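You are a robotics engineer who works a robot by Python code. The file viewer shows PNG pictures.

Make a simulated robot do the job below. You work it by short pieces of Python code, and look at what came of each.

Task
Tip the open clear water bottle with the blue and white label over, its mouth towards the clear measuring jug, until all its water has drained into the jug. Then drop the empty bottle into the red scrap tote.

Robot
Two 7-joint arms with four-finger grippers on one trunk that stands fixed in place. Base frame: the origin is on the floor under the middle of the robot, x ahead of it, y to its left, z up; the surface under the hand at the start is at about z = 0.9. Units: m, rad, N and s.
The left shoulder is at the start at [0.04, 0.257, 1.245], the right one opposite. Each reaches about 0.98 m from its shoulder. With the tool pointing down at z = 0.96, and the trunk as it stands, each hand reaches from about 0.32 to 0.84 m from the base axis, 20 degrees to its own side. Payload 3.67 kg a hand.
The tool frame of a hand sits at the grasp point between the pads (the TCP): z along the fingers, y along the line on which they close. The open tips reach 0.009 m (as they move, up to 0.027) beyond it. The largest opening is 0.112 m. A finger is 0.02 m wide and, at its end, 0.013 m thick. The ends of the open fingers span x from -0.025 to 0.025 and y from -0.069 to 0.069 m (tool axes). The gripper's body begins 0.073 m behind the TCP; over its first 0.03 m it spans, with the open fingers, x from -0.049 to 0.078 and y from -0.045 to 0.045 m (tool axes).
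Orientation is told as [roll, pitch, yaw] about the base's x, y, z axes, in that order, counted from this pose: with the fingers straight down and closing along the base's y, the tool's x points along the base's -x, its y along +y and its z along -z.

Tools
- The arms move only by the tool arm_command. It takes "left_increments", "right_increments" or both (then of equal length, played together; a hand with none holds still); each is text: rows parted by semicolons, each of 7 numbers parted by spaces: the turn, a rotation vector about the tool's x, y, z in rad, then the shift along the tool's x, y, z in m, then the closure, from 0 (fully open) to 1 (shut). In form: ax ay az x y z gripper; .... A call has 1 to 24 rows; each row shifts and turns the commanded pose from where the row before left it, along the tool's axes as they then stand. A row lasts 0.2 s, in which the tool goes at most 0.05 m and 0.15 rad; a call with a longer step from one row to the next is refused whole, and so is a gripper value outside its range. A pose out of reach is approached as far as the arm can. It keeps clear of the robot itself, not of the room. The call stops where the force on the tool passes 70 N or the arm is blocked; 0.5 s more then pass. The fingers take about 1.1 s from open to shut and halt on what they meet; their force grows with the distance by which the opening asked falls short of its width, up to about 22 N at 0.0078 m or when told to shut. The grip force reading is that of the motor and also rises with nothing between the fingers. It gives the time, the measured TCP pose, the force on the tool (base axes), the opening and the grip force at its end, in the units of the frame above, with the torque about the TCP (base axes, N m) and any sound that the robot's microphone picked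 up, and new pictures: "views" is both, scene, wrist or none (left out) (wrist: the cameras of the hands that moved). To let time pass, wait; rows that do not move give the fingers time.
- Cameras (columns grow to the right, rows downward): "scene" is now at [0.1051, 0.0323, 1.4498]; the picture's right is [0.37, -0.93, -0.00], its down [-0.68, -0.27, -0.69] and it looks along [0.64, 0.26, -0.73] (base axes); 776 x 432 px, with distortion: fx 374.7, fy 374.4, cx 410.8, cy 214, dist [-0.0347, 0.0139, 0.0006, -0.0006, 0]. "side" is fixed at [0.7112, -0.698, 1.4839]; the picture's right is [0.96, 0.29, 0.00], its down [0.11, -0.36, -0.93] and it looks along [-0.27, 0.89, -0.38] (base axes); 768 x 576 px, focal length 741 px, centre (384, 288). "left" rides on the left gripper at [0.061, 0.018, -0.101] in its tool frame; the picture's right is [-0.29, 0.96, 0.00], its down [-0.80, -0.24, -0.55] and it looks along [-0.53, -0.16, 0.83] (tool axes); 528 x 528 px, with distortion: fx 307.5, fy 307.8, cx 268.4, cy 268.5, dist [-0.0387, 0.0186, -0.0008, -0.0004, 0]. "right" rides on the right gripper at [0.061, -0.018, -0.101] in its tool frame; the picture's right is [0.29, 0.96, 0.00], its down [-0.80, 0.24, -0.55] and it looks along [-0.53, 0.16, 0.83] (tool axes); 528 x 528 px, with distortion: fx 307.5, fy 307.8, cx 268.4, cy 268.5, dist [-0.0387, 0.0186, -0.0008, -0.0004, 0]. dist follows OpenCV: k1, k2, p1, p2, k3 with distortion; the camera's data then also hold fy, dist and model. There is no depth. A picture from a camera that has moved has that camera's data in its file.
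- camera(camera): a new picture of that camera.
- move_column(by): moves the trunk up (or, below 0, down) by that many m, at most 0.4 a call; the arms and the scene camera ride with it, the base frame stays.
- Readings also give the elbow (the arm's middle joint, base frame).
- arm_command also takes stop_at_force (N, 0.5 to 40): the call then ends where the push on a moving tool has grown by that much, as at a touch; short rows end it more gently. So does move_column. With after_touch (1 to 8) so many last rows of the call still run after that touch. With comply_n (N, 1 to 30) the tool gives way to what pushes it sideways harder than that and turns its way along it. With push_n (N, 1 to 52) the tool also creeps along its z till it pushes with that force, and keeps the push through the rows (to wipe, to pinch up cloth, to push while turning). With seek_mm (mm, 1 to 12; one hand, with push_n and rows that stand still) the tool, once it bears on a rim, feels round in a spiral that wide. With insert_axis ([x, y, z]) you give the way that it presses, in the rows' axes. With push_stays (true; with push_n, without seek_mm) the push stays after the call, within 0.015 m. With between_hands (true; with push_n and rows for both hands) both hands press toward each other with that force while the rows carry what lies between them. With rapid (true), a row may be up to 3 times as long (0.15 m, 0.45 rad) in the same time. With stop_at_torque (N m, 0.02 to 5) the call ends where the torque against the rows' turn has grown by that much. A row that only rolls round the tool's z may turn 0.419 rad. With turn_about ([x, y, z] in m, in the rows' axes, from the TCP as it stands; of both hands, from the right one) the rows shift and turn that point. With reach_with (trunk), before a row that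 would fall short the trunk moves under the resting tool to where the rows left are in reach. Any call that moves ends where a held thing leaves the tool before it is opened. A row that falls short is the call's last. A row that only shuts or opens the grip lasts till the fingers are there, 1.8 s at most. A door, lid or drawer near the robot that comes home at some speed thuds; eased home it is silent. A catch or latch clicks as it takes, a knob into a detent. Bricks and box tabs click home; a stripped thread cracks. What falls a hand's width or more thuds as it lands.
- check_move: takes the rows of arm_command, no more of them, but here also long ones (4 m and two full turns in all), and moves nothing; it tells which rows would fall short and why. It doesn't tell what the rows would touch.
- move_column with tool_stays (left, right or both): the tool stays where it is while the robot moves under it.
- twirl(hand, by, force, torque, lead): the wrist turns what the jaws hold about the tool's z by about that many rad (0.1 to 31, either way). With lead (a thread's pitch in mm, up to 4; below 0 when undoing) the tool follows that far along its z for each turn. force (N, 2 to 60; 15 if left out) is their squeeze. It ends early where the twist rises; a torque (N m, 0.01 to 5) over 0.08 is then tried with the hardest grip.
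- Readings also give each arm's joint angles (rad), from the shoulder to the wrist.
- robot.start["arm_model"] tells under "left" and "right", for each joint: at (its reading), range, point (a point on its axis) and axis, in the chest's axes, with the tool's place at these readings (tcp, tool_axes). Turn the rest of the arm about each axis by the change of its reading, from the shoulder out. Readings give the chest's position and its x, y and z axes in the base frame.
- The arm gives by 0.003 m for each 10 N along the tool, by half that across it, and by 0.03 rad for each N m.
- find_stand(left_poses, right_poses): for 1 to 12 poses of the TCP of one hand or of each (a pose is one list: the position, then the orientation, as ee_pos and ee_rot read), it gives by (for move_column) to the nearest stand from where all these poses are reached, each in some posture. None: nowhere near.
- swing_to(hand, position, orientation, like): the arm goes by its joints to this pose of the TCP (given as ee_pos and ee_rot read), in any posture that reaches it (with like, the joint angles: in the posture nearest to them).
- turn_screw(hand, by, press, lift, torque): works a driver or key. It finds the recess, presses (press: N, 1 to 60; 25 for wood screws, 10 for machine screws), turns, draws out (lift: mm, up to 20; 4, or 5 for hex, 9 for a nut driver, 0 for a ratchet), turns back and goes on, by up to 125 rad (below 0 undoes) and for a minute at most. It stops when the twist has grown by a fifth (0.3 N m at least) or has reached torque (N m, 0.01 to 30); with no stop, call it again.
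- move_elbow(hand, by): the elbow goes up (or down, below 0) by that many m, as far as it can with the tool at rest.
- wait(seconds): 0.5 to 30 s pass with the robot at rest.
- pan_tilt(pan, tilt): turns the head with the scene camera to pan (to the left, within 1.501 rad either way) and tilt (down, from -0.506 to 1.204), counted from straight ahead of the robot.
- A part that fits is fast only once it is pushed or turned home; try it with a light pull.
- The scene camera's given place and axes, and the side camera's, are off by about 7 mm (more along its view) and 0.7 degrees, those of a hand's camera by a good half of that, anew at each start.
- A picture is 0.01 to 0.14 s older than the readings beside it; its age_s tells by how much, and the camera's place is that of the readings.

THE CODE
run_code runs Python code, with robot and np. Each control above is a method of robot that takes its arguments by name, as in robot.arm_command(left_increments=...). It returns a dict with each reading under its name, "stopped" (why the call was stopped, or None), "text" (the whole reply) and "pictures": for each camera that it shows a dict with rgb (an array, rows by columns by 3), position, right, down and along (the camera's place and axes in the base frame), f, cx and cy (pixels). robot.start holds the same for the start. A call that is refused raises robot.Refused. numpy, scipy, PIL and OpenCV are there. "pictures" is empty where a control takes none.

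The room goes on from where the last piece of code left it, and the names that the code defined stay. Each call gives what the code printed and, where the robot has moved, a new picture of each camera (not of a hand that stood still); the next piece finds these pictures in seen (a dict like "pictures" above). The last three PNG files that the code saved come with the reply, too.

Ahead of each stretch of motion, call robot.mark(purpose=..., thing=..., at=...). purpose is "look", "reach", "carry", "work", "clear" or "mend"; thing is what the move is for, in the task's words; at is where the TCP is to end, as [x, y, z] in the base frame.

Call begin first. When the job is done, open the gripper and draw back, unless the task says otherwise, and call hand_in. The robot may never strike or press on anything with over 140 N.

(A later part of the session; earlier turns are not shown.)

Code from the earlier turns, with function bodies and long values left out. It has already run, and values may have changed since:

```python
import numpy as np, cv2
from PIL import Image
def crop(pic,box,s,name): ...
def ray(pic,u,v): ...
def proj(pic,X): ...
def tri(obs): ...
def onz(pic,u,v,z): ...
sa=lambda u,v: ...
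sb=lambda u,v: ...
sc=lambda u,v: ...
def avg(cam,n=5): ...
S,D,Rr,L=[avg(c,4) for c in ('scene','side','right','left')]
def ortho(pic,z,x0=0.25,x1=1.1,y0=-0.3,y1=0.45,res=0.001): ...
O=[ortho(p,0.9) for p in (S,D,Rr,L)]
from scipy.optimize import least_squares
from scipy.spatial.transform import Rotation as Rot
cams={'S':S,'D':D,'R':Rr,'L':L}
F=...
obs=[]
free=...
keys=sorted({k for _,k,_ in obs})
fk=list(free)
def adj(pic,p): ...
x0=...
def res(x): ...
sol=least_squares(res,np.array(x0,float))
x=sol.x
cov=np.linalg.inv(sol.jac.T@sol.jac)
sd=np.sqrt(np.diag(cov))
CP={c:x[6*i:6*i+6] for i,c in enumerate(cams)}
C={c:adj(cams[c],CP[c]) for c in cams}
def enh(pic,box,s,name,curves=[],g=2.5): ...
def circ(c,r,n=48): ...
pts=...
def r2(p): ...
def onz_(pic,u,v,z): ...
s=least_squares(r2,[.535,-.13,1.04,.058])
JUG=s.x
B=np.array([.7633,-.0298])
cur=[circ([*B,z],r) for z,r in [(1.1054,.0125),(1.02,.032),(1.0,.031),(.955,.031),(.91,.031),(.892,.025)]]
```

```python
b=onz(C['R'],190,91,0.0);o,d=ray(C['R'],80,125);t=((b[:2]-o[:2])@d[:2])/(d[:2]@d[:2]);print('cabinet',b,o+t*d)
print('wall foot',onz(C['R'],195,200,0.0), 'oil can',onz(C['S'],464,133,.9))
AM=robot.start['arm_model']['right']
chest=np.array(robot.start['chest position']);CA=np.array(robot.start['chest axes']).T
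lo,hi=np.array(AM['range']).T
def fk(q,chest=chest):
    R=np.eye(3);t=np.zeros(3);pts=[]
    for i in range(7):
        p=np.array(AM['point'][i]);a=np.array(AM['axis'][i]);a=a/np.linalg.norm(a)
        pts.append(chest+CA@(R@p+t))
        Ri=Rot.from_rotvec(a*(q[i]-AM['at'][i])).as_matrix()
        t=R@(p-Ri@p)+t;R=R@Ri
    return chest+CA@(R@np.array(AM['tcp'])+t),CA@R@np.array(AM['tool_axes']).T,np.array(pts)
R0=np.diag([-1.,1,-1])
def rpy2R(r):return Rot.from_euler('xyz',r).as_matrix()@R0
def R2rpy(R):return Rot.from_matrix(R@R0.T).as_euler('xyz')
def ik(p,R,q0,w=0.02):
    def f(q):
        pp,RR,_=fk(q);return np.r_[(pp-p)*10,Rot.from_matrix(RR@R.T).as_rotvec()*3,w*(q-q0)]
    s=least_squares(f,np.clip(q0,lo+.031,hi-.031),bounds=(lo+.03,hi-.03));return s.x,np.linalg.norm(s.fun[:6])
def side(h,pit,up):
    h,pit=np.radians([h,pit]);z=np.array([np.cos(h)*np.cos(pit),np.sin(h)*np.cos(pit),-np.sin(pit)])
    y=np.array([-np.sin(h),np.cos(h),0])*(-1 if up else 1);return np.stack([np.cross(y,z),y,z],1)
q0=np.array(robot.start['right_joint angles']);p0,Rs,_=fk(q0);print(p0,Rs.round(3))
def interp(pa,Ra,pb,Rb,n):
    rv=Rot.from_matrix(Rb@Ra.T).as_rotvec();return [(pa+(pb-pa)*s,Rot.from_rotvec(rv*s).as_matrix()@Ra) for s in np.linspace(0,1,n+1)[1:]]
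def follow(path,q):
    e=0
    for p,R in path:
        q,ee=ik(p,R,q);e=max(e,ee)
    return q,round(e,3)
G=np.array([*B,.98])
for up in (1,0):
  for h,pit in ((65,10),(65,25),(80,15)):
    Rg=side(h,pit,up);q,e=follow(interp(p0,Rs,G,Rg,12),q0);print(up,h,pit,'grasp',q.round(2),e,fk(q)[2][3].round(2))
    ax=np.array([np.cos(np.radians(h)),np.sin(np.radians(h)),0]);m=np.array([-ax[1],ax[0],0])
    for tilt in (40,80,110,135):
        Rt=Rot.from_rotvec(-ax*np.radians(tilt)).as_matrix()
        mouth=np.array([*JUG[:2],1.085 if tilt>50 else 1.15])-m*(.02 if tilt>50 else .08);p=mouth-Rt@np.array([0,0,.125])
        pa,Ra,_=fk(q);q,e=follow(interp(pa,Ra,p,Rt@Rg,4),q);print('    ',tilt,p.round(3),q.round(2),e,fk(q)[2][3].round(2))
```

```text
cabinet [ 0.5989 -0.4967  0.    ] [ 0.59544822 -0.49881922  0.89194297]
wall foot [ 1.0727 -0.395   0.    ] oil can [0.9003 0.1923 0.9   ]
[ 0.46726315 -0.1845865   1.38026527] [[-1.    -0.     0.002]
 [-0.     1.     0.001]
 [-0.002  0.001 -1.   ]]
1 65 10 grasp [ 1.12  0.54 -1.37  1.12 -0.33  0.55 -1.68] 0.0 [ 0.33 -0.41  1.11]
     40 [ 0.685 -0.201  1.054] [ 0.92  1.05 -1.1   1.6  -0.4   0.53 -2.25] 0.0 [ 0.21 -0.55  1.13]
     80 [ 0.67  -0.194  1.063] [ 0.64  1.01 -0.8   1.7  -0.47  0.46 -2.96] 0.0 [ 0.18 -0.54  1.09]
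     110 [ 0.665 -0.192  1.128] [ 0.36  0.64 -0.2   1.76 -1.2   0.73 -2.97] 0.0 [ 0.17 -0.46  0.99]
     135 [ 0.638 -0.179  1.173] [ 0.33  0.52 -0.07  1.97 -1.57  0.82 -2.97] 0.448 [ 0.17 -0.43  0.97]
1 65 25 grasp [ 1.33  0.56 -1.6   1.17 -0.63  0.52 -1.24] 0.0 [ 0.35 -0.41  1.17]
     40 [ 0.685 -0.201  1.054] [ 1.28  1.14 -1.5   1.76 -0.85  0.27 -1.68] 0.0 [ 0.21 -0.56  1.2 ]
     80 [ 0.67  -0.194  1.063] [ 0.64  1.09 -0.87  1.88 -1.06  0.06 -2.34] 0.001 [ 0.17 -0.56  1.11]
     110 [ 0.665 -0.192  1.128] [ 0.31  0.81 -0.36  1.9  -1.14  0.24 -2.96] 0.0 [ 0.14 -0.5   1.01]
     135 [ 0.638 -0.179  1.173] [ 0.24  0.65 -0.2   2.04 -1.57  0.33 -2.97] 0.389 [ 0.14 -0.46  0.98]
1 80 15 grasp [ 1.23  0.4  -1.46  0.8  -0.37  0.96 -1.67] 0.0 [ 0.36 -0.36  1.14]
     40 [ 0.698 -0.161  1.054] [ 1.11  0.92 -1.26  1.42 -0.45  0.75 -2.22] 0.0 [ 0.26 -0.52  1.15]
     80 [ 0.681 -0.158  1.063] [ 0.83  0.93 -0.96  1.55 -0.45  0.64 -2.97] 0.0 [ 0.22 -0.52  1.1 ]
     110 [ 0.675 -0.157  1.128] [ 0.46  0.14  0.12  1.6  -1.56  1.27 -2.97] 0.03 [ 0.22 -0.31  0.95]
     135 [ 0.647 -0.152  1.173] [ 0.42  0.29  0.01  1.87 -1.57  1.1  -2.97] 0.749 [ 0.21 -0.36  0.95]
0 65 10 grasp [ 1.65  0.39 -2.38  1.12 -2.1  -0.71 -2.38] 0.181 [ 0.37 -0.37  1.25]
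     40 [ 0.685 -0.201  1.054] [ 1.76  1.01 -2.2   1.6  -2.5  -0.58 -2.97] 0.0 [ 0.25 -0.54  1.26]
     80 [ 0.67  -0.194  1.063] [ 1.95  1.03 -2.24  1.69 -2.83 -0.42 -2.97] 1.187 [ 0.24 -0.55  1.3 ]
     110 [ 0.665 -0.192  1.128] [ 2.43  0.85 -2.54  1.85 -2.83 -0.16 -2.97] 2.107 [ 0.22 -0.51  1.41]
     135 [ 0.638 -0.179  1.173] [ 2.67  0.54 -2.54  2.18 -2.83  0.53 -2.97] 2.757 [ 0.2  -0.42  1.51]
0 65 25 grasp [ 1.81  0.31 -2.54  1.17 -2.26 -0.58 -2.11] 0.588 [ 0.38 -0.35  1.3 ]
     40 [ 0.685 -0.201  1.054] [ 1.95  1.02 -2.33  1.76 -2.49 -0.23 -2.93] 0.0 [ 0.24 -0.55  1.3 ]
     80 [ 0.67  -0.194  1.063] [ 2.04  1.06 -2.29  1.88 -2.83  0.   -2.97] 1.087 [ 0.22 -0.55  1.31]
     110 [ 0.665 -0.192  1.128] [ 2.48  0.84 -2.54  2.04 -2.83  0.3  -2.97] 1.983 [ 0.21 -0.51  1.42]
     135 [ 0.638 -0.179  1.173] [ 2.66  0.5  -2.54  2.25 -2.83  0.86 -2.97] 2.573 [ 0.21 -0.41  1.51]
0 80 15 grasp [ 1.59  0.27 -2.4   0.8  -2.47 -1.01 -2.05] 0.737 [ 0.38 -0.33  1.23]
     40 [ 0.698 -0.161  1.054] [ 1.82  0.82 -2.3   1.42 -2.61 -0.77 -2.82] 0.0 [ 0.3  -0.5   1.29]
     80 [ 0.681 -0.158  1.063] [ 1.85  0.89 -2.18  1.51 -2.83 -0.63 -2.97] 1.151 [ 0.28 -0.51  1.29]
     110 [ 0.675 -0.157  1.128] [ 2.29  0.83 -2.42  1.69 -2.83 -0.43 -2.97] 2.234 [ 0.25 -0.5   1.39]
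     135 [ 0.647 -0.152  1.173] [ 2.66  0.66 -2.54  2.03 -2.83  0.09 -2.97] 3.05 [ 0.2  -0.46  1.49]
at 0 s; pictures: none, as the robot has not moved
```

```python
def rows_from(pa,Ra,path,grips):
    out=[]
    if np.isscalar(grips):grips=[grips]*len(path)
    for (p,R),g in zip(path,grips):
        out.append(np.r_[Rot.from_matrix(Ra.T@R).as_rotvec(),Ra.T@(p-pa),g]);pa,Ra=p,R
    return np.array(out)
def txt(rows):return '; '.join(' '.join(f'{v:.5f}' for v in r) for r in rows)
def pourpose(Rg,hm,tilt,back,zm,Lm=.125):
    m=np.array([np.cos(np.radians(hm)),np.sin(np.radians(hm)),0]);ax=np.cross([0,0,1],m)
    Rt=Rot.from_rotvec(ax*np.radians(tilt)).as_matrix()
    mouth=np.array([*JUG[:2],zm])-m*back
    return mouth-Rt@np.array([0,0,Lm]),Rt@Rg
ps=np.array(robot.start['right_ee_pos']);Rs=rpy2R(robot.start['right_ee_rot'])
for h,pit,hm in ((60,20,125),(60,20,135),(60,15,125),(65,20,135),(65,15,130),(70,20,140),(60,10,125)):
    Rg=side(h,pit,1);path=interp(ps,Rs,G,Rg,4);q,e=follow(interp(p0,Rs,G,Rg,12),q0);print(h,pit,hm,'grasp',q.round(2),e,fk(q)[2][3].round(2))
    for tilt in (40,80,110,135):
        p,R=pourpose(Rg,hm,tilt,.02 if tilt>50 else .08,1.085 if tilt>50 else 1.15)
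        pa,Ra,_=fk(q);q,e=follow(interp(pa,Ra,p,R,6),q);print('    ',tilt,p.round(3),R[:,2].round(2),q.round(2),e,fk(q)[2][3].round(2));path+=interp(*path[-1],p,R,2)
    r=robot.check_move(right_increments=txt(rows_from(ps,Rs,path,0)));print(r['text'])
print(r.keys())
```

```text
60 20 125 grasp [ 1.26  0.59 -1.55  1.24 -0.58  0.38 -1.3 ] 0.0 [ 0.34 -0.43  1.15]
     40 [ 0.632 -0.265  1.054] [ 0.65  0.56 -0.52] [ 1.91  1.31 -2.14  1.96 -1.34  0.3  -1.02] 0.0 [ 0.16 -0.59  1.27]
     80 [ 0.622 -0.251  1.063] [ 0.85  0.27 -0.45] [ 1.77  1.31 -2.01  2.18 -2.72  0.59 -0.29] 0.0 [ 0.16 -0.59  1.26]
     110 [ 0.619 -0.246  1.128] [ 0.96  0.11 -0.26] [ 0.22  0.73 -0.19  2.28 -2.83  1.   -1.51] 0.137 [ 0.13 -0.49  0.99]
     135 [ 0.602 -0.222  1.173] [ 1.    0.06 -0.04] [ 0.07 -0.33  0.13  2.35 -2.83  0.91 -2.97] 0.325 [ 0.09 -0.15  0.91]
right hand would fall short: row 10, 11, 12 (row 10: joint 5 at its end (1 is at the shoulder); short by 0.013 m and 0.105 rad; another posture of the arm reaches the last pose; with reach_with the robot looks for a place from which the rows are in reach)
60 20 135 grasp [ 1.26  0.59 -1.55  1.24 -0.58  0.38 -1.3 ] 0.0 [ 0.34 -0.43  1.15]
     40 [ 0.653 -0.247  1.054] [ 0.67  0.62 -0.42] [ 1.65  1.27 -1.89  1.89 -1.09  0.22 -1.33] 0.0 [ 0.17 -0.58  1.24]
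     80 [ 0.641 -0.235  1.063] [ 0.85  0.43 -0.3 ] [ 1.05  1.3  -1.29  2.09 -2.83  0.35 -0.39] 0.001 [ 0.15 -0.59  1.19]
     110 [ 0.637 -0.231  1.128] [ 0.93  0.36 -0.11] [ 0.27  1.   -0.36  2.18 -2.83  0.52 -1.24] 0.001 [ 0.12 -0.55  1.06]
     135 [ 0.617 -0.21   1.173] [0.93 0.35 0.07] [ 0.12  0.66 -0.16  2.26 -2.83  0.53 -1.96] 0.0 [ 0.11 -0.47  0.97]
every row is in reach
60 15 125 grasp [ 1.17  0.59 -1.45  1.23 -0.47  0.39 -1.47] 0.0 [ 0.33 -0.43  1.13]
     40 [ 0.632 -0.265  1.054] [ 0.63  0.62 -0.46] [ 1.64  1.34 -1.86  1.93 -1.08  0.32 -1.34] 0.0 [ 0.15 -0.59  1.24]
     80 [ 0.622 -0.251  1.063] [ 0.82  0.35 -0.45] [ 1.58  1.35 -1.8   2.15 -2.58  0.48 -0.48] 0.0 [ 0.15 -0.59  1.24]
     110 [ 0.619 -0.246  1.128] [ 0.94  0.19 -0.3 ] [ 0.72  1.25 -0.81  2.27 -2.83  0.81 -0.93] 0.004 [ 0.14 -0.58  1.16]
     135 [ 0.602 -0.222  1.173] [ 0.99  0.12 -0.11] [ 0.11 -0.13  0.1   2.35 -2.83  1.03 -2.77] 0.282 [ 0.11 -0.21  0.9 ]
right hand would fall short: row 11, 12 (row 11: joint 5 at its end (1 is at the shoulder); short by 0.011 m and 0.087 rad; another posture of the arm reaches the last pose; with reach_with the robot looks for a place from which the rows are in reach)
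65 20 135 grasp [ 1.26  0.56 -1.52  1.16 -0.53  0.52 -1.39] 0.0 [ 0.34 -0.42  1.15]
     40 [ 0.653 -0.247  1.054] [ 0.61  0.64 -0.47] [ 1.57  1.26 -1.78  1.85 -1.04  0.36 -1.41] 0.0 [ 0.18 -0.58  1.24]
     80 [ 0.641 -0.235  1.063] [ 0.82  0.43 -0.38] [ 1.4   1.3  -1.63  2.08 -2.65  0.37 -0.5 ] 0.0 [ 0.16 -0.59  1.22]
     110 [ 0.637 -0.231  1.128] [ 0.93  0.32 -0.19] [ 0.42  1.1  -0.51  2.2  -2.83  0.61 -1.15] 0.001 [ 0.14 -0.56  1.1 ]
     135 [ 0.617 -0.21   1.173] [0.96 0.29 0.01] [ 0.13  0.5  -0.12  2.29 -2.83  0.69 -2.13] 0.0 [ 0.11 -0.42  0.94]
every row is in reach
65 15 130 grasp [ 1.18  0.56 -1.45  1.14 -0.43  0.53 -1.54] 0.0 [ 0.33 -0.42  1.13]
     40 [ 0.643 -0.256  1.054] [ 0.58  0.67 -0.46] [ 1.49  1.3  -1.68  1.85 -0.92  0.42 -1.54] 0.0 [ 0.17 -0.59  1.23]
     80 [ 0.632 -0.243  1.063] [ 0.79  0.42 -0.45] [ 1.49  1.33 -1.69  2.1  -2.39  0.41 -0.71] 0.0 [ 0.15 -0.59  1.23]
     110 [ 0.628 -0.239  1.128] [ 0.92  0.27 -0.3 ] [ 1.33  1.33 -1.45  2.23 -2.83  0.65 -0.78] 0.001 [ 0.15 -0.59  1.22]
     135 [ 0.61  -0.217  1.173] [ 0.97  0.2  -0.11] [ 0.15  0.06  0.02  2.33 -2.83  1.02 -2.57] 0.083 [ 0.12 -0.28  0.9 ]
right hand would fall short: row 12 (row 12: joint 5 at its end (1 is at the shoulder); short by 0.011 m and 0.087 rad; another posture of the arm reaches the last pose; with reach_with the robot looks for a place from which the rows are in reach)
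70 20 140 grasp [ 1.26  0.52 -1.51  1.07 -0.49  0.65 -1.47] 0.0 [ 0.35 -0.4   1.15]
     40 [ 0.663 -0.237  1.054] [ 0.55  0.69 -0.47] [ 1.47  1.21 -1.65  1.77 -0.91  0.45 -1.59] 0.0 [ 0.19 -0.57  1.23]
     80 [ 0.65  -0.225  1.063] [ 0.78  0.5  -0.38] [ 1.36  1.28 -1.58  2.03 -2.4   0.29 -0.78] 0.0 [ 0.17 -0.58  1.22]
     110 [ 0.645 -0.222  1.128] [ 0.9   0.4  -0.19] [ 0.71  1.22 -0.83  2.15 -2.83  0.47 -1.01] 0.001 [ 0.15 -0.58  1.15]
     135 [ 0.623 -0.203  1.173] [0.93 0.37 0.01] [ 0.21  0.8  -0.25  2.24 -2.83  0.55 -1.84] 0.0 [ 0.12 -0.5   1.01]
every row is in reach
60 10 125 grasp [ 1.09  0.57 -1.35  1.21 -0.36  0.42 -1.65] 0.0 [ 0.32 -0.42  1.11]
     40 [ 0.632 -0.265  1.054] [ 0.61  0.68 -0.4 ] [ 1.39  1.35 -1.61  1.89 -0.82  0.35 -1.64] 0.0 [ 0.15 -0.59  1.22]
     80 [ 0.622 -0.251  1.063] [ 0.79  0.43 -0.44] [ 1.43  1.37 -1.64  2.12 -2.36  0.39 -0.72] 0.0 [ 0.14 -0.59  1.23]
     110 [ 0.619 -0.246  1.128] [ 0.91  0.26 -0.33] [ 1.47  1.36 -1.58  2.25 -2.76  0.65 -0.78] 0.0 [ 0.14 -0.59  1.23]
     135 [ 0.602 -0.222  1.173] [ 0.97  0.17 -0.17] [ 0.21  0.57 -0.13  2.35 -2.83  1.03 -2.03] 0.115 [ 0.13 -0.44  0.96]
right hand would fall short: row 12 (row 12: joint 5 at its end (1 is at the shoulder); short by 0.011 m and 0.087 rad; another posture of the arm reaches the last pose; with reach_with the robot looks for a place from which the rows are in reach)
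dict_keys(['stopped', 'text', 'right hand would fall short', 'pictures'])
at 0 s; pictures: scene, side
```

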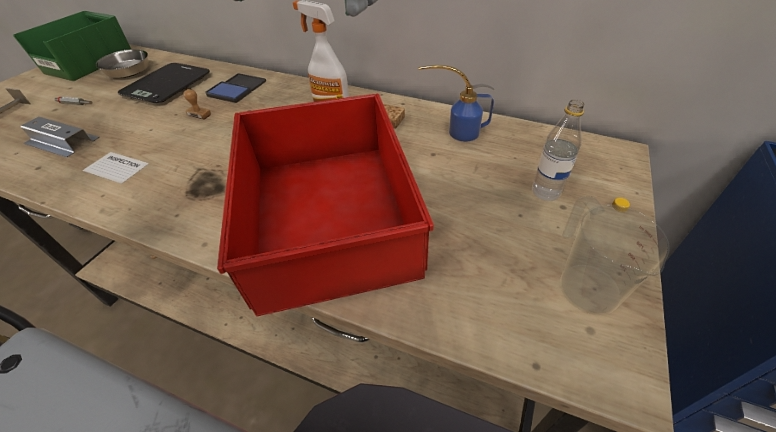

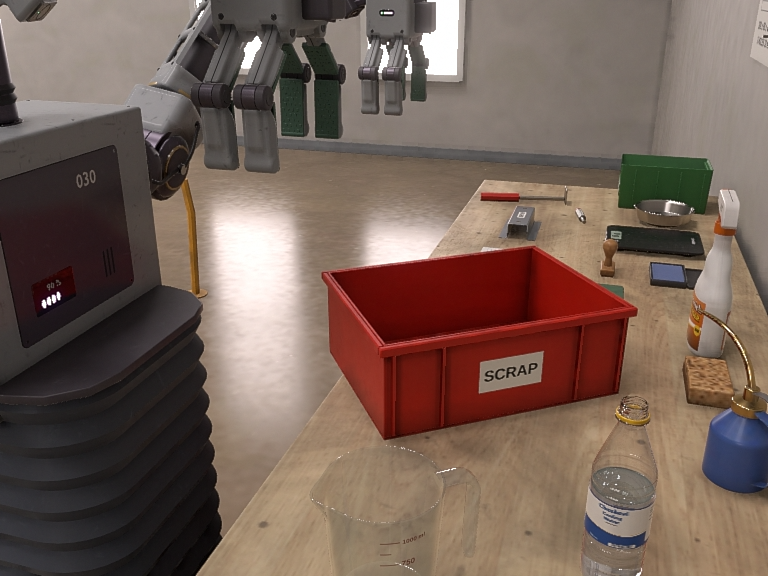

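```python
def ike(p,R,q0,ez):
    def f(q):
        pp,RR,pt=fk(q);return np.r_[(pp-p)*10,Rot.from_matrix(RR@R.T).as_rotvec()*3,(pt[3,2]-ez)*1,.002*(q-q0)]
    s=least_squares(f,q0);return s.x
for h,pit,hm in ((70,10,135),(75,10,140),(75,15,140),(70,15,140),(80,15,145),(80,15,140),(75,12,135)):
    Rg=side(h,pit,1);path=interp(ps,Rs,G,Rg,4);q,e=follow(interp(p0,Rs,G,Rg,12),q0);print(h,pit,hm,'grasp',q.round(2),e,fk(q)[2][3].round(2),fk(q)[2][5].round(2))
    qa=qb=q
    for tilt in (40,80,110,132):
        p,R=pourpose(Rg,hm,tilt,.02 if tilt>50 else .08,1.085 if tilt>50 else 1.15)
        qa=ike(p,R,qa,1.12);qb=ike(p,R,qb,1.28);print('    ',tilt,R[:,2].round(2),qa.round(2),qb.round(2));path+=interp(*path[-1],p,R,2)
    r=robot.check_move(right_increments=txt(rows_from(ps,Rs,path,0)));print(r['text'])
Image.fromarray(D['rgb']).crop((150,0,450,200)).resize((1200,800),Image.BICUBIC).save('a.png')
```

```text
70 10 135 grasp [ 1.15  0.5  -1.39  1.02 -0.31  0.69 -1.71] 0.0 [ 0.34 -0.4   1.12] [ 0.69 -0.23  1.02]
     40 [ 0.48  0.78 -0.4 ] [ 0.68  1.1  -0.7   1.72 -1.1   0.75 -1.61] [ 1.91  1.16 -2.23  1.72 -0.12  0.48 -2.25]
     80 [ 0.7   0.56 -0.44] [ 0.55  1.14 -0.61  1.99 -1.84  0.59 -1.54] [ 1.97  1.24 -2.23  1.99 -1.73  0.15 -1.28]
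     110 [ 0.85  0.42 -0.33] [ 0.53  1.14 -0.53  2.15 -2.36  0.64 -1.5 ] [ 2.01  1.29 -2.15  2.15 -2.71  0.38 -0.77]
     132 [ 0.92  0.34 -0.19] [ 0.54  1.14 -0.55  2.27 -2.73  0.69 -1.51] [ 2.    1.29 -2.12  2.27 -3.05  0.57 -0.8 ]
every row is in reach
75 10 140 grasp [ 1.17  0.45 -1.41  0.9  -0.3   0.84 -1.73] 0.0 [ 0.35 -0.38  1.12] [ 0.71 -0.24  1.02]
     40 [ 0.41  0.82 -0.4 ] [ 0.77  1.04 -0.78  1.63 -1.03  0.84 -1.71] [ 1.87  1.1  -2.19  1.63 -0.09  0.59 -2.3 ]
     80 [ 0.65  0.62 -0.44] [ 0.63  1.12 -0.67  1.92 -1.66  0.6  -1.74] [ 1.93  1.2  -2.19  1.92 -1.06  0.17 -1.98]
     110 [ 0.81  0.49 -0.33] [ 0.58  1.13 -0.57  2.09 -2.18  0.6  -1.69] [ 1.97  1.27 -2.12  2.09 -2.56  0.27 -0.94]
     132 [ 0.89  0.42 -0.19] [ 0.55  1.14 -0.55  2.22 -2.59  0.6  -1.65] [ 1.99  1.29 -2.11  2.22 -3.04  0.45 -0.82]
every row is in reach
75 15 140 grasp [ 1.22  0.47 -1.46  0.94 -0.38  0.81 -1.63] 0.0 [ 0.35 -0.39  1.13] [ 0.71 -0.24  1.04]
     40 [ 0.45  0.76 -0.46] [ 0.76  1.05 -0.75  1.68 -1.19  0.83 -1.57] [ 1.87  1.12 -2.16  1.68 -0.3   0.51 -2.09]
     80 [ 0.7   0.55 -0.45] [ 0.62  1.12 -0.68  1.97 -1.89  0.6  -1.53] [ 1.94  1.21 -2.19  1.97 -1.86  0.17 -1.18]
     110 [ 0.86  0.42 -0.3 ] [ 0.58  1.13 -0.6   2.13 -2.42  0.59 -1.48] [ 1.97  1.26 -2.14  2.13 -2.87  0.37 -0.64]
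     132 [ 0.92  0.37 -0.13] [ 0.56  1.14 -0.6   2.24 -2.84  0.6  -1.44] [ 1.98  1.27 -2.13  2.24 -3.24  0.55 -0.64]
every row is in reach
70 15 140 grasp [ 1.2   0.52 -1.45  1.05 -0.4   0.66 -1.59] 0.0 [ 0.34 -0.4   1.13] [ 0.69 -0.23  1.04]
     40 [ 0.52  0.75 -0.41] [ 0.72  1.08 -0.74  1.73 -1.19  0.71 -1.55] [ 1.89  1.14 -2.2   1.73 -0.17  0.41 -2.21]
     80 [ 0.73  0.57 -0.37] [ 0.58  1.14 -0.68  1.98 -1.9   0.47 -1.5 ] [ 1.95  1.21 -2.25  1.98  0.51 -0.07 -3.54]
     110 [ 0.86  0.47 -0.22] [ 0.53  1.15 -0.59  2.12 -2.45  0.46 -1.44] [ 1.99  1.26 -2.2   2.12 -0.09 -0.31 -3.42]
     132 [ 0.9   0.43 -0.07] [ 0.5   1.16 -0.58  2.22 -2.88  0.47 -1.39] [ 2.01  1.28 -2.2   2.22 -0.34 -0.48 -3.55]
every row is in reach
80 15 145 grasp [ 1.23  0.4  -1.46  0.8  -0.37  0.96 -1.67] 0.0 [ 0.36 -0.36  1.14] [ 0.73 -0.24  1.04]
     40 [ 0.38  0.8  -0.46] [ 0.84  1.   -0.8   1.59 -1.13  0.9  -1.67] [ 1.84  1.05 -2.13  1.59 -0.24  0.61 -2.17]
     80 [ 0.65  0.61 -0.45] [ 0.69  1.09 -0.73  1.91 -1.71  0.61 -1.72] [ 1.9   1.17 -2.15  1.91 -1.22  0.17 -1.84]
     110 [ 0.82  0.5  -0.3 ] [ 0.62  1.12 -0.63  2.07 -2.24  0.54 -1.67] [ 1.94  1.24 -2.11  2.07 -2.78  0.26 -0.75]
     132 [ 0.88  0.45 -0.13] [ 0.57  1.14 -0.6   2.2  -2.69  0.5  -1.59] [ 1.97  1.26 -2.13  2.2  -3.29  0.43 -0.61]
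every row is in reach
80 15 140 grasp [ 1.23  0.4  -1.46  0.8  -0.37  0.96 -1.67] 0.0 [ 0.36 -0.36  1.14] [ 0.73 -0.24  1.04]
     40 [ 0.38  0.77 -0.51] [ 0.81  1.01 -0.76  1.62 -1.2   0.95 -1.59] [ 1.85  1.09 -2.11  1.62 -0.39  0.62 -2.03]
     80 [ 0.67  0.53 -0.52] [ 0.67  1.1  -0.68  1.96 -1.88  0.72 -1.54] [ 1.91  1.2  -2.12  1.96 -1.69  0.29 -1.35]
     110 [ 0.85  0.38 -0.37] [ 0.63  1.11 -0.62  2.13 -2.4   0.72 -1.5 ] [ 1.94  1.25 -2.06  2.13 -2.63  0.46 -0.87]
     132 [ 0.93  0.31 -0.19] [ 0.62  1.12 -0.64  2.26 -2.81  0.74 -1.48] [ 1.95  1.25 -2.06  2.26 -3.06  0.64 -0.81]
every row is in reach
75 12 135 grasp [ 1.19  0.46 -1.43  0.92 -0.33  0.82 -1.69] 0.0 [ 0.35 -0.38  1.13] [ 0.71 -0.24  1.03]
     40 [ 0.43  0.77 -0.47] [ 0.73  1.06 -0.71  1.68 -1.18  0.87 -1.56] [ 1.89  1.14 -2.17  1.68 -0.33  0.56 -2.06]
     80 [ 0.68  0.51 -0.52] [ 0.61  1.12 -0.63  1.99 -1.91  0.72 -1.47] [ 1.95  1.23 -2.16  1.99 -1.78  0.29 -1.23]
     110 [ 0.86  0.34 -0.39] [ 0.6   1.12 -0.58  2.16 -2.42  0.78 -1.45] [ 1.97  1.27 -2.08  2.16 -2.59  0.51 -0.87]
     132 [ 0.94  0.26 -0.22] [ 0.61  1.12 -0.62  2.29 -2.79  0.83 -1.47] [ 1.95  1.26 -2.04  2.29 -2.96  0.71 -0.87]
every row is in reach
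at 0 s; pictures: scene, side, a.png
```

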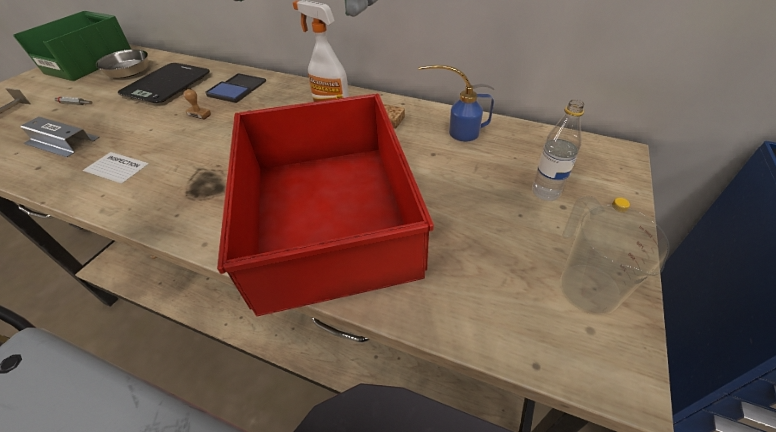

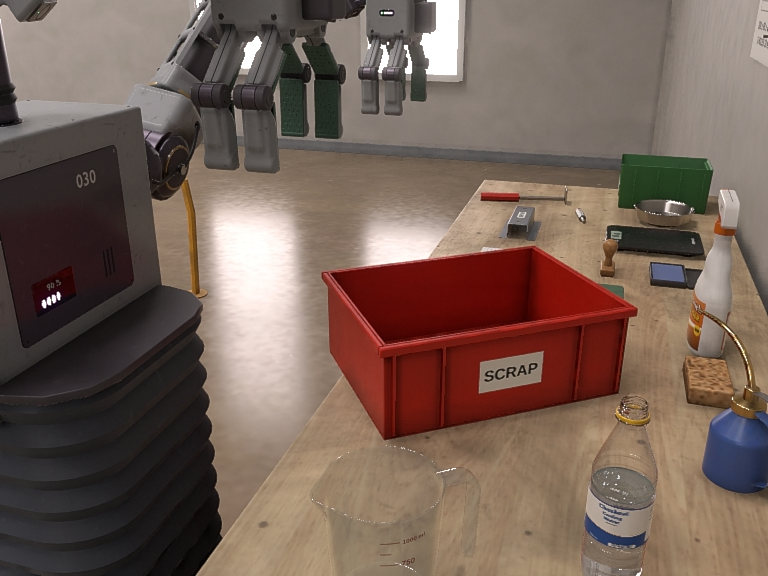

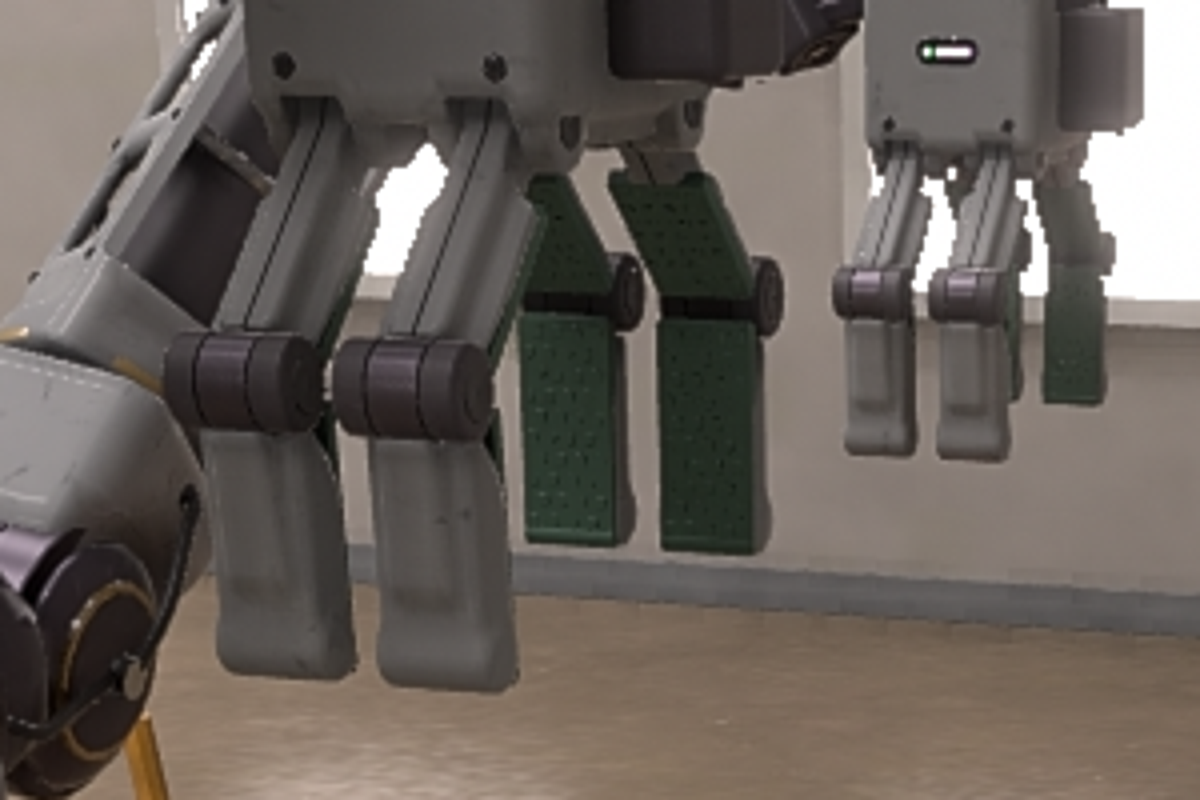

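```python
def box(x,y,z,n=7):
    return np.array(np.meshgrid(np.linspace(*x,n),np.linspace(*y,n),np.linspace(*z,n))).reshape(3,-1).T
BODY=np.vstack([box((-.05,.08),(-.047,.047),(-.103,-.073)),box((-.06,.095),(-.06,.06),(-.27,-.10),9)])
def fingers(w):return np.vstack([box((-.027,.027),(s*w/2,s*(w/2+.022)),(-.075,.027),5) for s in(1,-1)])
def dcyl(X,c,r,ztop):
    return np.hypot(np.maximum(np.linalg.norm(X[:,:2]-c,axis=1)-r,0),np.maximum(X[:,2]-ztop,0)).min()
hd=np.array([.79,.61])
def djug(X):return min(dcyl(X,JUG[:2],.061,JUG[2]),dcyl(X,JUG[:2]+hd*.08,.02,JUG[2]),dcyl(X,JUG[:2]-hd*.055,.02,JUG[2]))
def bez(Pts,s):
    Pts=[np.array(p,float) for p in Pts]
    while len(Pts)>1:Pts=[a+(b-a)*s for a,b in zip(Pts,Pts[1:])]
    return Pts[0]
def ease(n,a=.25):
    t=(np.arange(n)+.5)/n;v=np.minimum(1,np.minimum(t,1-t)/a);return np.cumsum(v)/v.sum()
def slerp(Ra,Rb,s):return Rot.from_rotvec(Rot.from_matrix(Rb@Ra.T).as_rotvec()*s).as_matrix()@Ra
Rg=side(75,12,1);PRE=G-.085*Rg[:,2]
ss=ease(24)
sr=np.r_[ease(21),1,1,1]
path=[(bez([ps,(.60,-.20,1.27),(.72,-.20,1.04),PRE],s),slerp(Rs,Rg,t)) for s,t in zip(ss,sr)]
rows=rows_from(ps,Rs,path,0);print(np.linalg.norm(rows[:,:3],axis=1).max(),np.linalg.norm(rows[:,3:6],axis=1).max())
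H=np.vstack([BODY,fingers(.112)])
for p,R in path[::2]+path[-1:]:
    X=p+H@R.T;print(p.round(3),round(djug(X),3),round(dcyl(X,B,.032,1.105),3),round(X[:,2].min(),3))
print(robot.check_move(right_increments=txt(rows))['text'])
```

```text
0.13681004924088094 0.031952202405430175
[ 0.475 -0.184  1.378] 0.313 0.344 1.35
[ 0.489 -0.186  1.365] 0.299 0.325 1.331
[ 0.517 -0.189  1.337] 0.263 0.286 1.293
[ 0.556 -0.191  1.292] 0.21 0.229 1.238
[ 0.594 -0.192  1.241] 0.152 0.172 1.181
[ 0.63  -0.189  1.189] 0.097 0.122 1.127
[ 0.663 -0.183  1.138] 0.049 0.09 1.079
[ 0.691 -0.173  1.091] 0.025 0.07 1.039
[ 0.714 -0.158  1.05 ] 0.031 0.068 1.008
[ 0.73  -0.138  1.019] 0.038 0.061 0.982
[ 0.739 -0.121  1.004] 0.042 0.052 0.966
[ 0.741 -0.111  0.998] 0.043 0.045 0.96
[ 0.742 -0.11   0.998] 0.043 0.044 0.96
every row is in reach
at 0 s; pictures: scene, side
```

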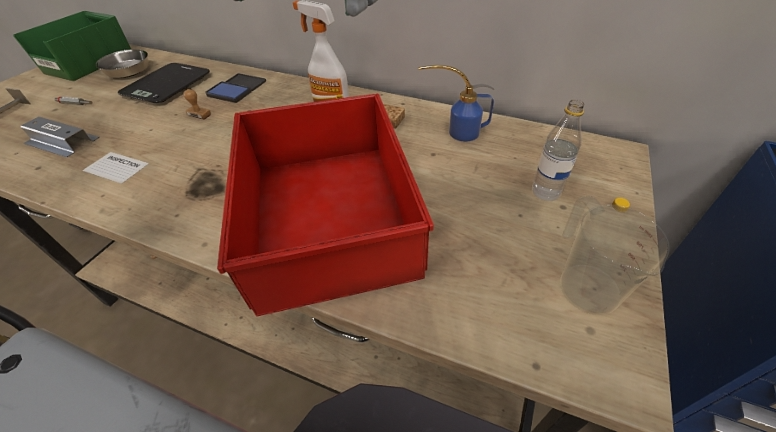

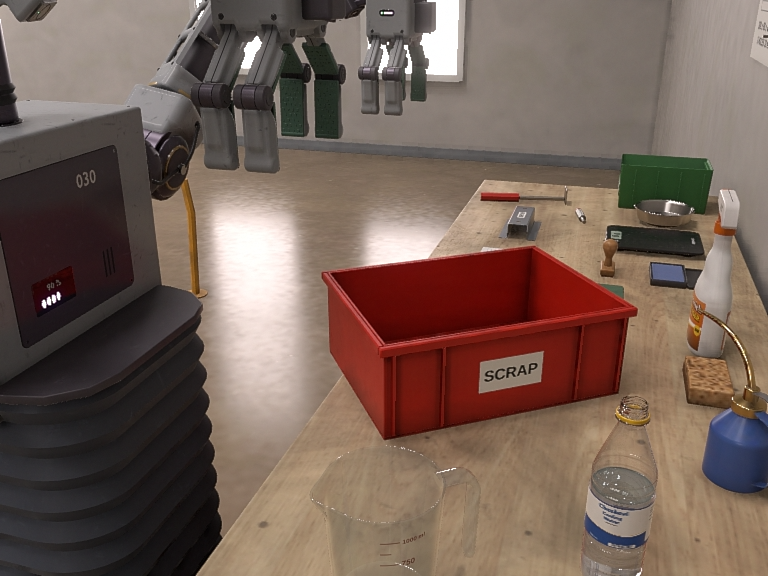

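```python
path=[(bez([ps,(.64,-.20,1.29),(.735,-.19,1.06),PRE],s),slerp(Rs,Rg,t)) for s,t in zip(ss,sr)]
print(min(djug(p+H@R.T) for p,R in path),min(dcyl(p+H@R.T,B,.032,1.105) for p,R in path))
cmd=[ps,Rs]
def go(path,g,**k):
    global cmd,last
    last=robot.arm_command(right_increments=txt(rows_from(*cmd,path,g)),**k);cmd=list(path[-1])
    print({a:last[a] for a in last if a.startswith('right') or a in('stopped','clock','chest position') or 'sound' in a})
    print('err',(np.array(last['right_ee_pos'])-cmd[0]).round(4),Rot.from_matrix(rpy2R(last['right_ee_rot'])@cmd[1].T).as_rotvec().round(3))
    return last
robot.mark(purpose='reach',thing='open clear water bottle',at=G.round(3).tolist())
r=go(path,0)
```

```text
0.038764817237155844 0.04382312679774837
{'stopped': None, 'clock': 6.0, 'right_ee_pos': [0.7407, -0.1106, 0.9982], 'right_ee_rot': [-0.015, 1.361, -1.848], 'right_wrist_force': [0.1, 0.3, -0.7], 'right_torque': [0.0, -0.02, -0.04], 'right_grip_width': 0.1119, 'right_grip_force': 0.0, 'right_joint angles': [1.279, 0.693, -1.581, 1.121, -0.157, 0.84, -1.754], 'right_elbow': [0.3202, -0.4561, 1.1606], "right joints allow a turn about the tool's z of": [5.236, -1.396], 'chest position': [0.0051, -0.0004, 1.2431]}
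err [-0.0011 -0.0005  0.0005] [ 0.     0.003 -0.001]
at 6 s; pictures: scene, right, side
```

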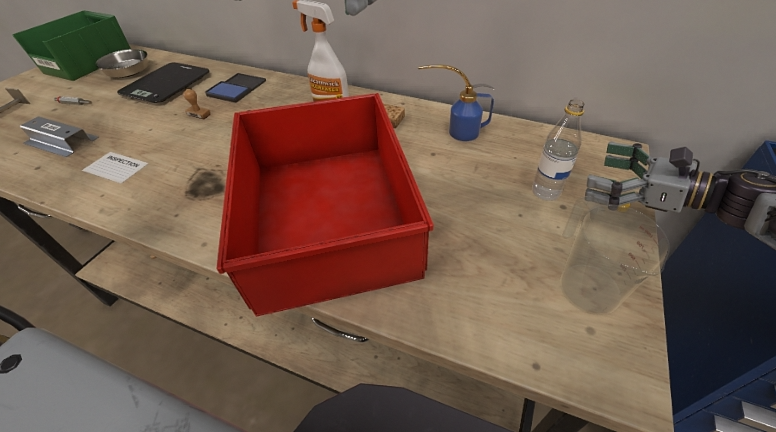

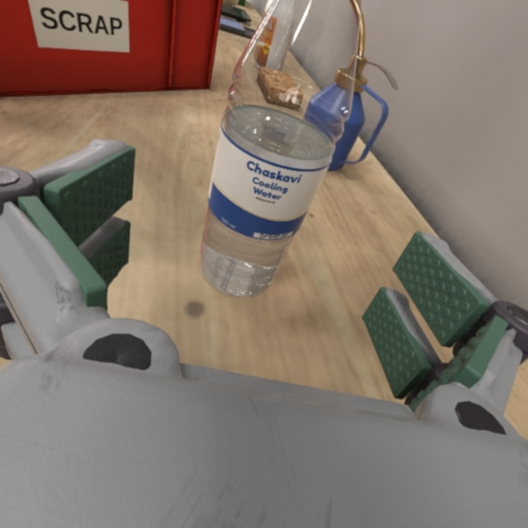

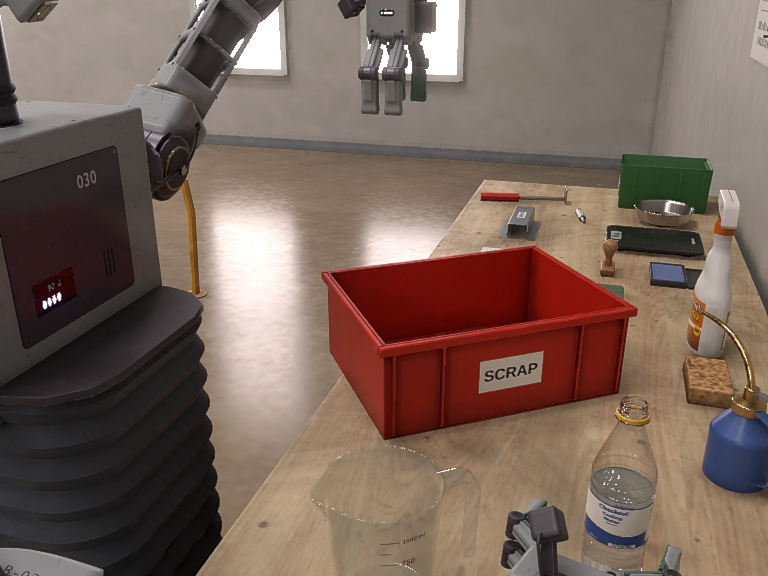

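```python
W=seen['right']
def adjR(pic,R):
    M=R@Rs.T;return adj(pic,np.r_[M@CP['R'][:3],M@CP['R'][3:]])
Wa=adjR(W,Rg)
cur=[circ([*B,z],r,90) for z,r in [(1.0063,.0315),(.955,.032),(.892,.025)]]
enh(Wa,(170,0,400,330),4,'a.png',cur,1)
for pic in (W,Wa):
    def f(p):
        o=[]
        for u,v in [(221,130),(209,201),(331,163),(300,227)]:
            c,d=ray(pic,u,v);n=np.array([-d[1],d[0]]);n/=np.linalg.norm(n);o.append(abs((p-c[:2])@n)-.0323)
        return o
    print(least_squares(f,B).x)
    print(tri([(pic,195,309),(C['S'],*sa(316,636)[1:]),(C['R'],*sc(376,694)[1:])]))
```

```text
[ 0.75917748 -0.0239571 ]
(array([ 0.7223, -0.0696,  0.9015]), [0.0032, 0.0022, 0.0035])
[ 0.75824016 -0.02411525]
(array([ 0.7222, -0.07  ,  0.9008]), [0.0021, 0.0018, 0.0031])
at 6 s; pictures: a.png
```

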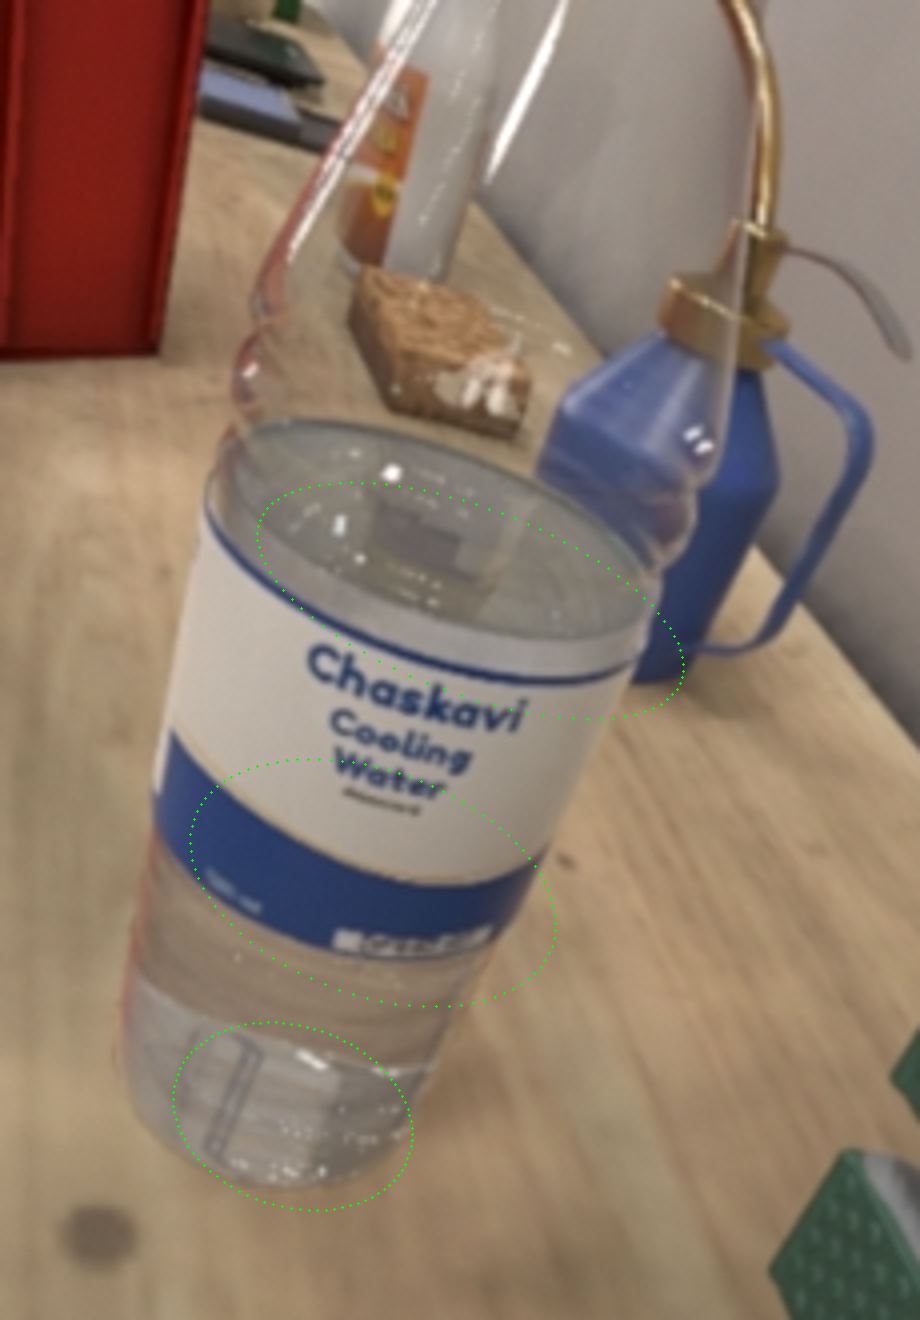

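```python
pm=np.array(last['right_ee_pos']);Rm=rpy2R(last['right_ee_rot'])
tips=np.array([[x_,y_,.009] for y_ in(-.056,.056) for x_ in(.025,.005,-.005,-.025)])
print(proj(W,pm+tips@Rm.T).round(1))
W=avg('right',3);S2=avg('scene',3)
enh(W,(90,120,450,340),4,'a.png',[pm+tips@Rm.T],1.3)
enh(adj(S2,CP['S']),(570,130,700,220),10,'b.png',[pm+tips@Rm.T],1.3)
enh(C['D'],(190,60,450,190),5,'c.png',[ps+tips@Rs.T,np.array(robot.start['left_ee_pos'])+tips@Rs.T],1.3);
```

```text
[[140.3 151.7]
 [136.7 203.9]
 [135.2 226.7]
 [132.6 266.8]
 [422.7 234.4]
 [397.8 273.3]
 [386.7 290.6]
 [366.7 321.5]]
at 6 s; pictures: a.png, b.png, c.png
```

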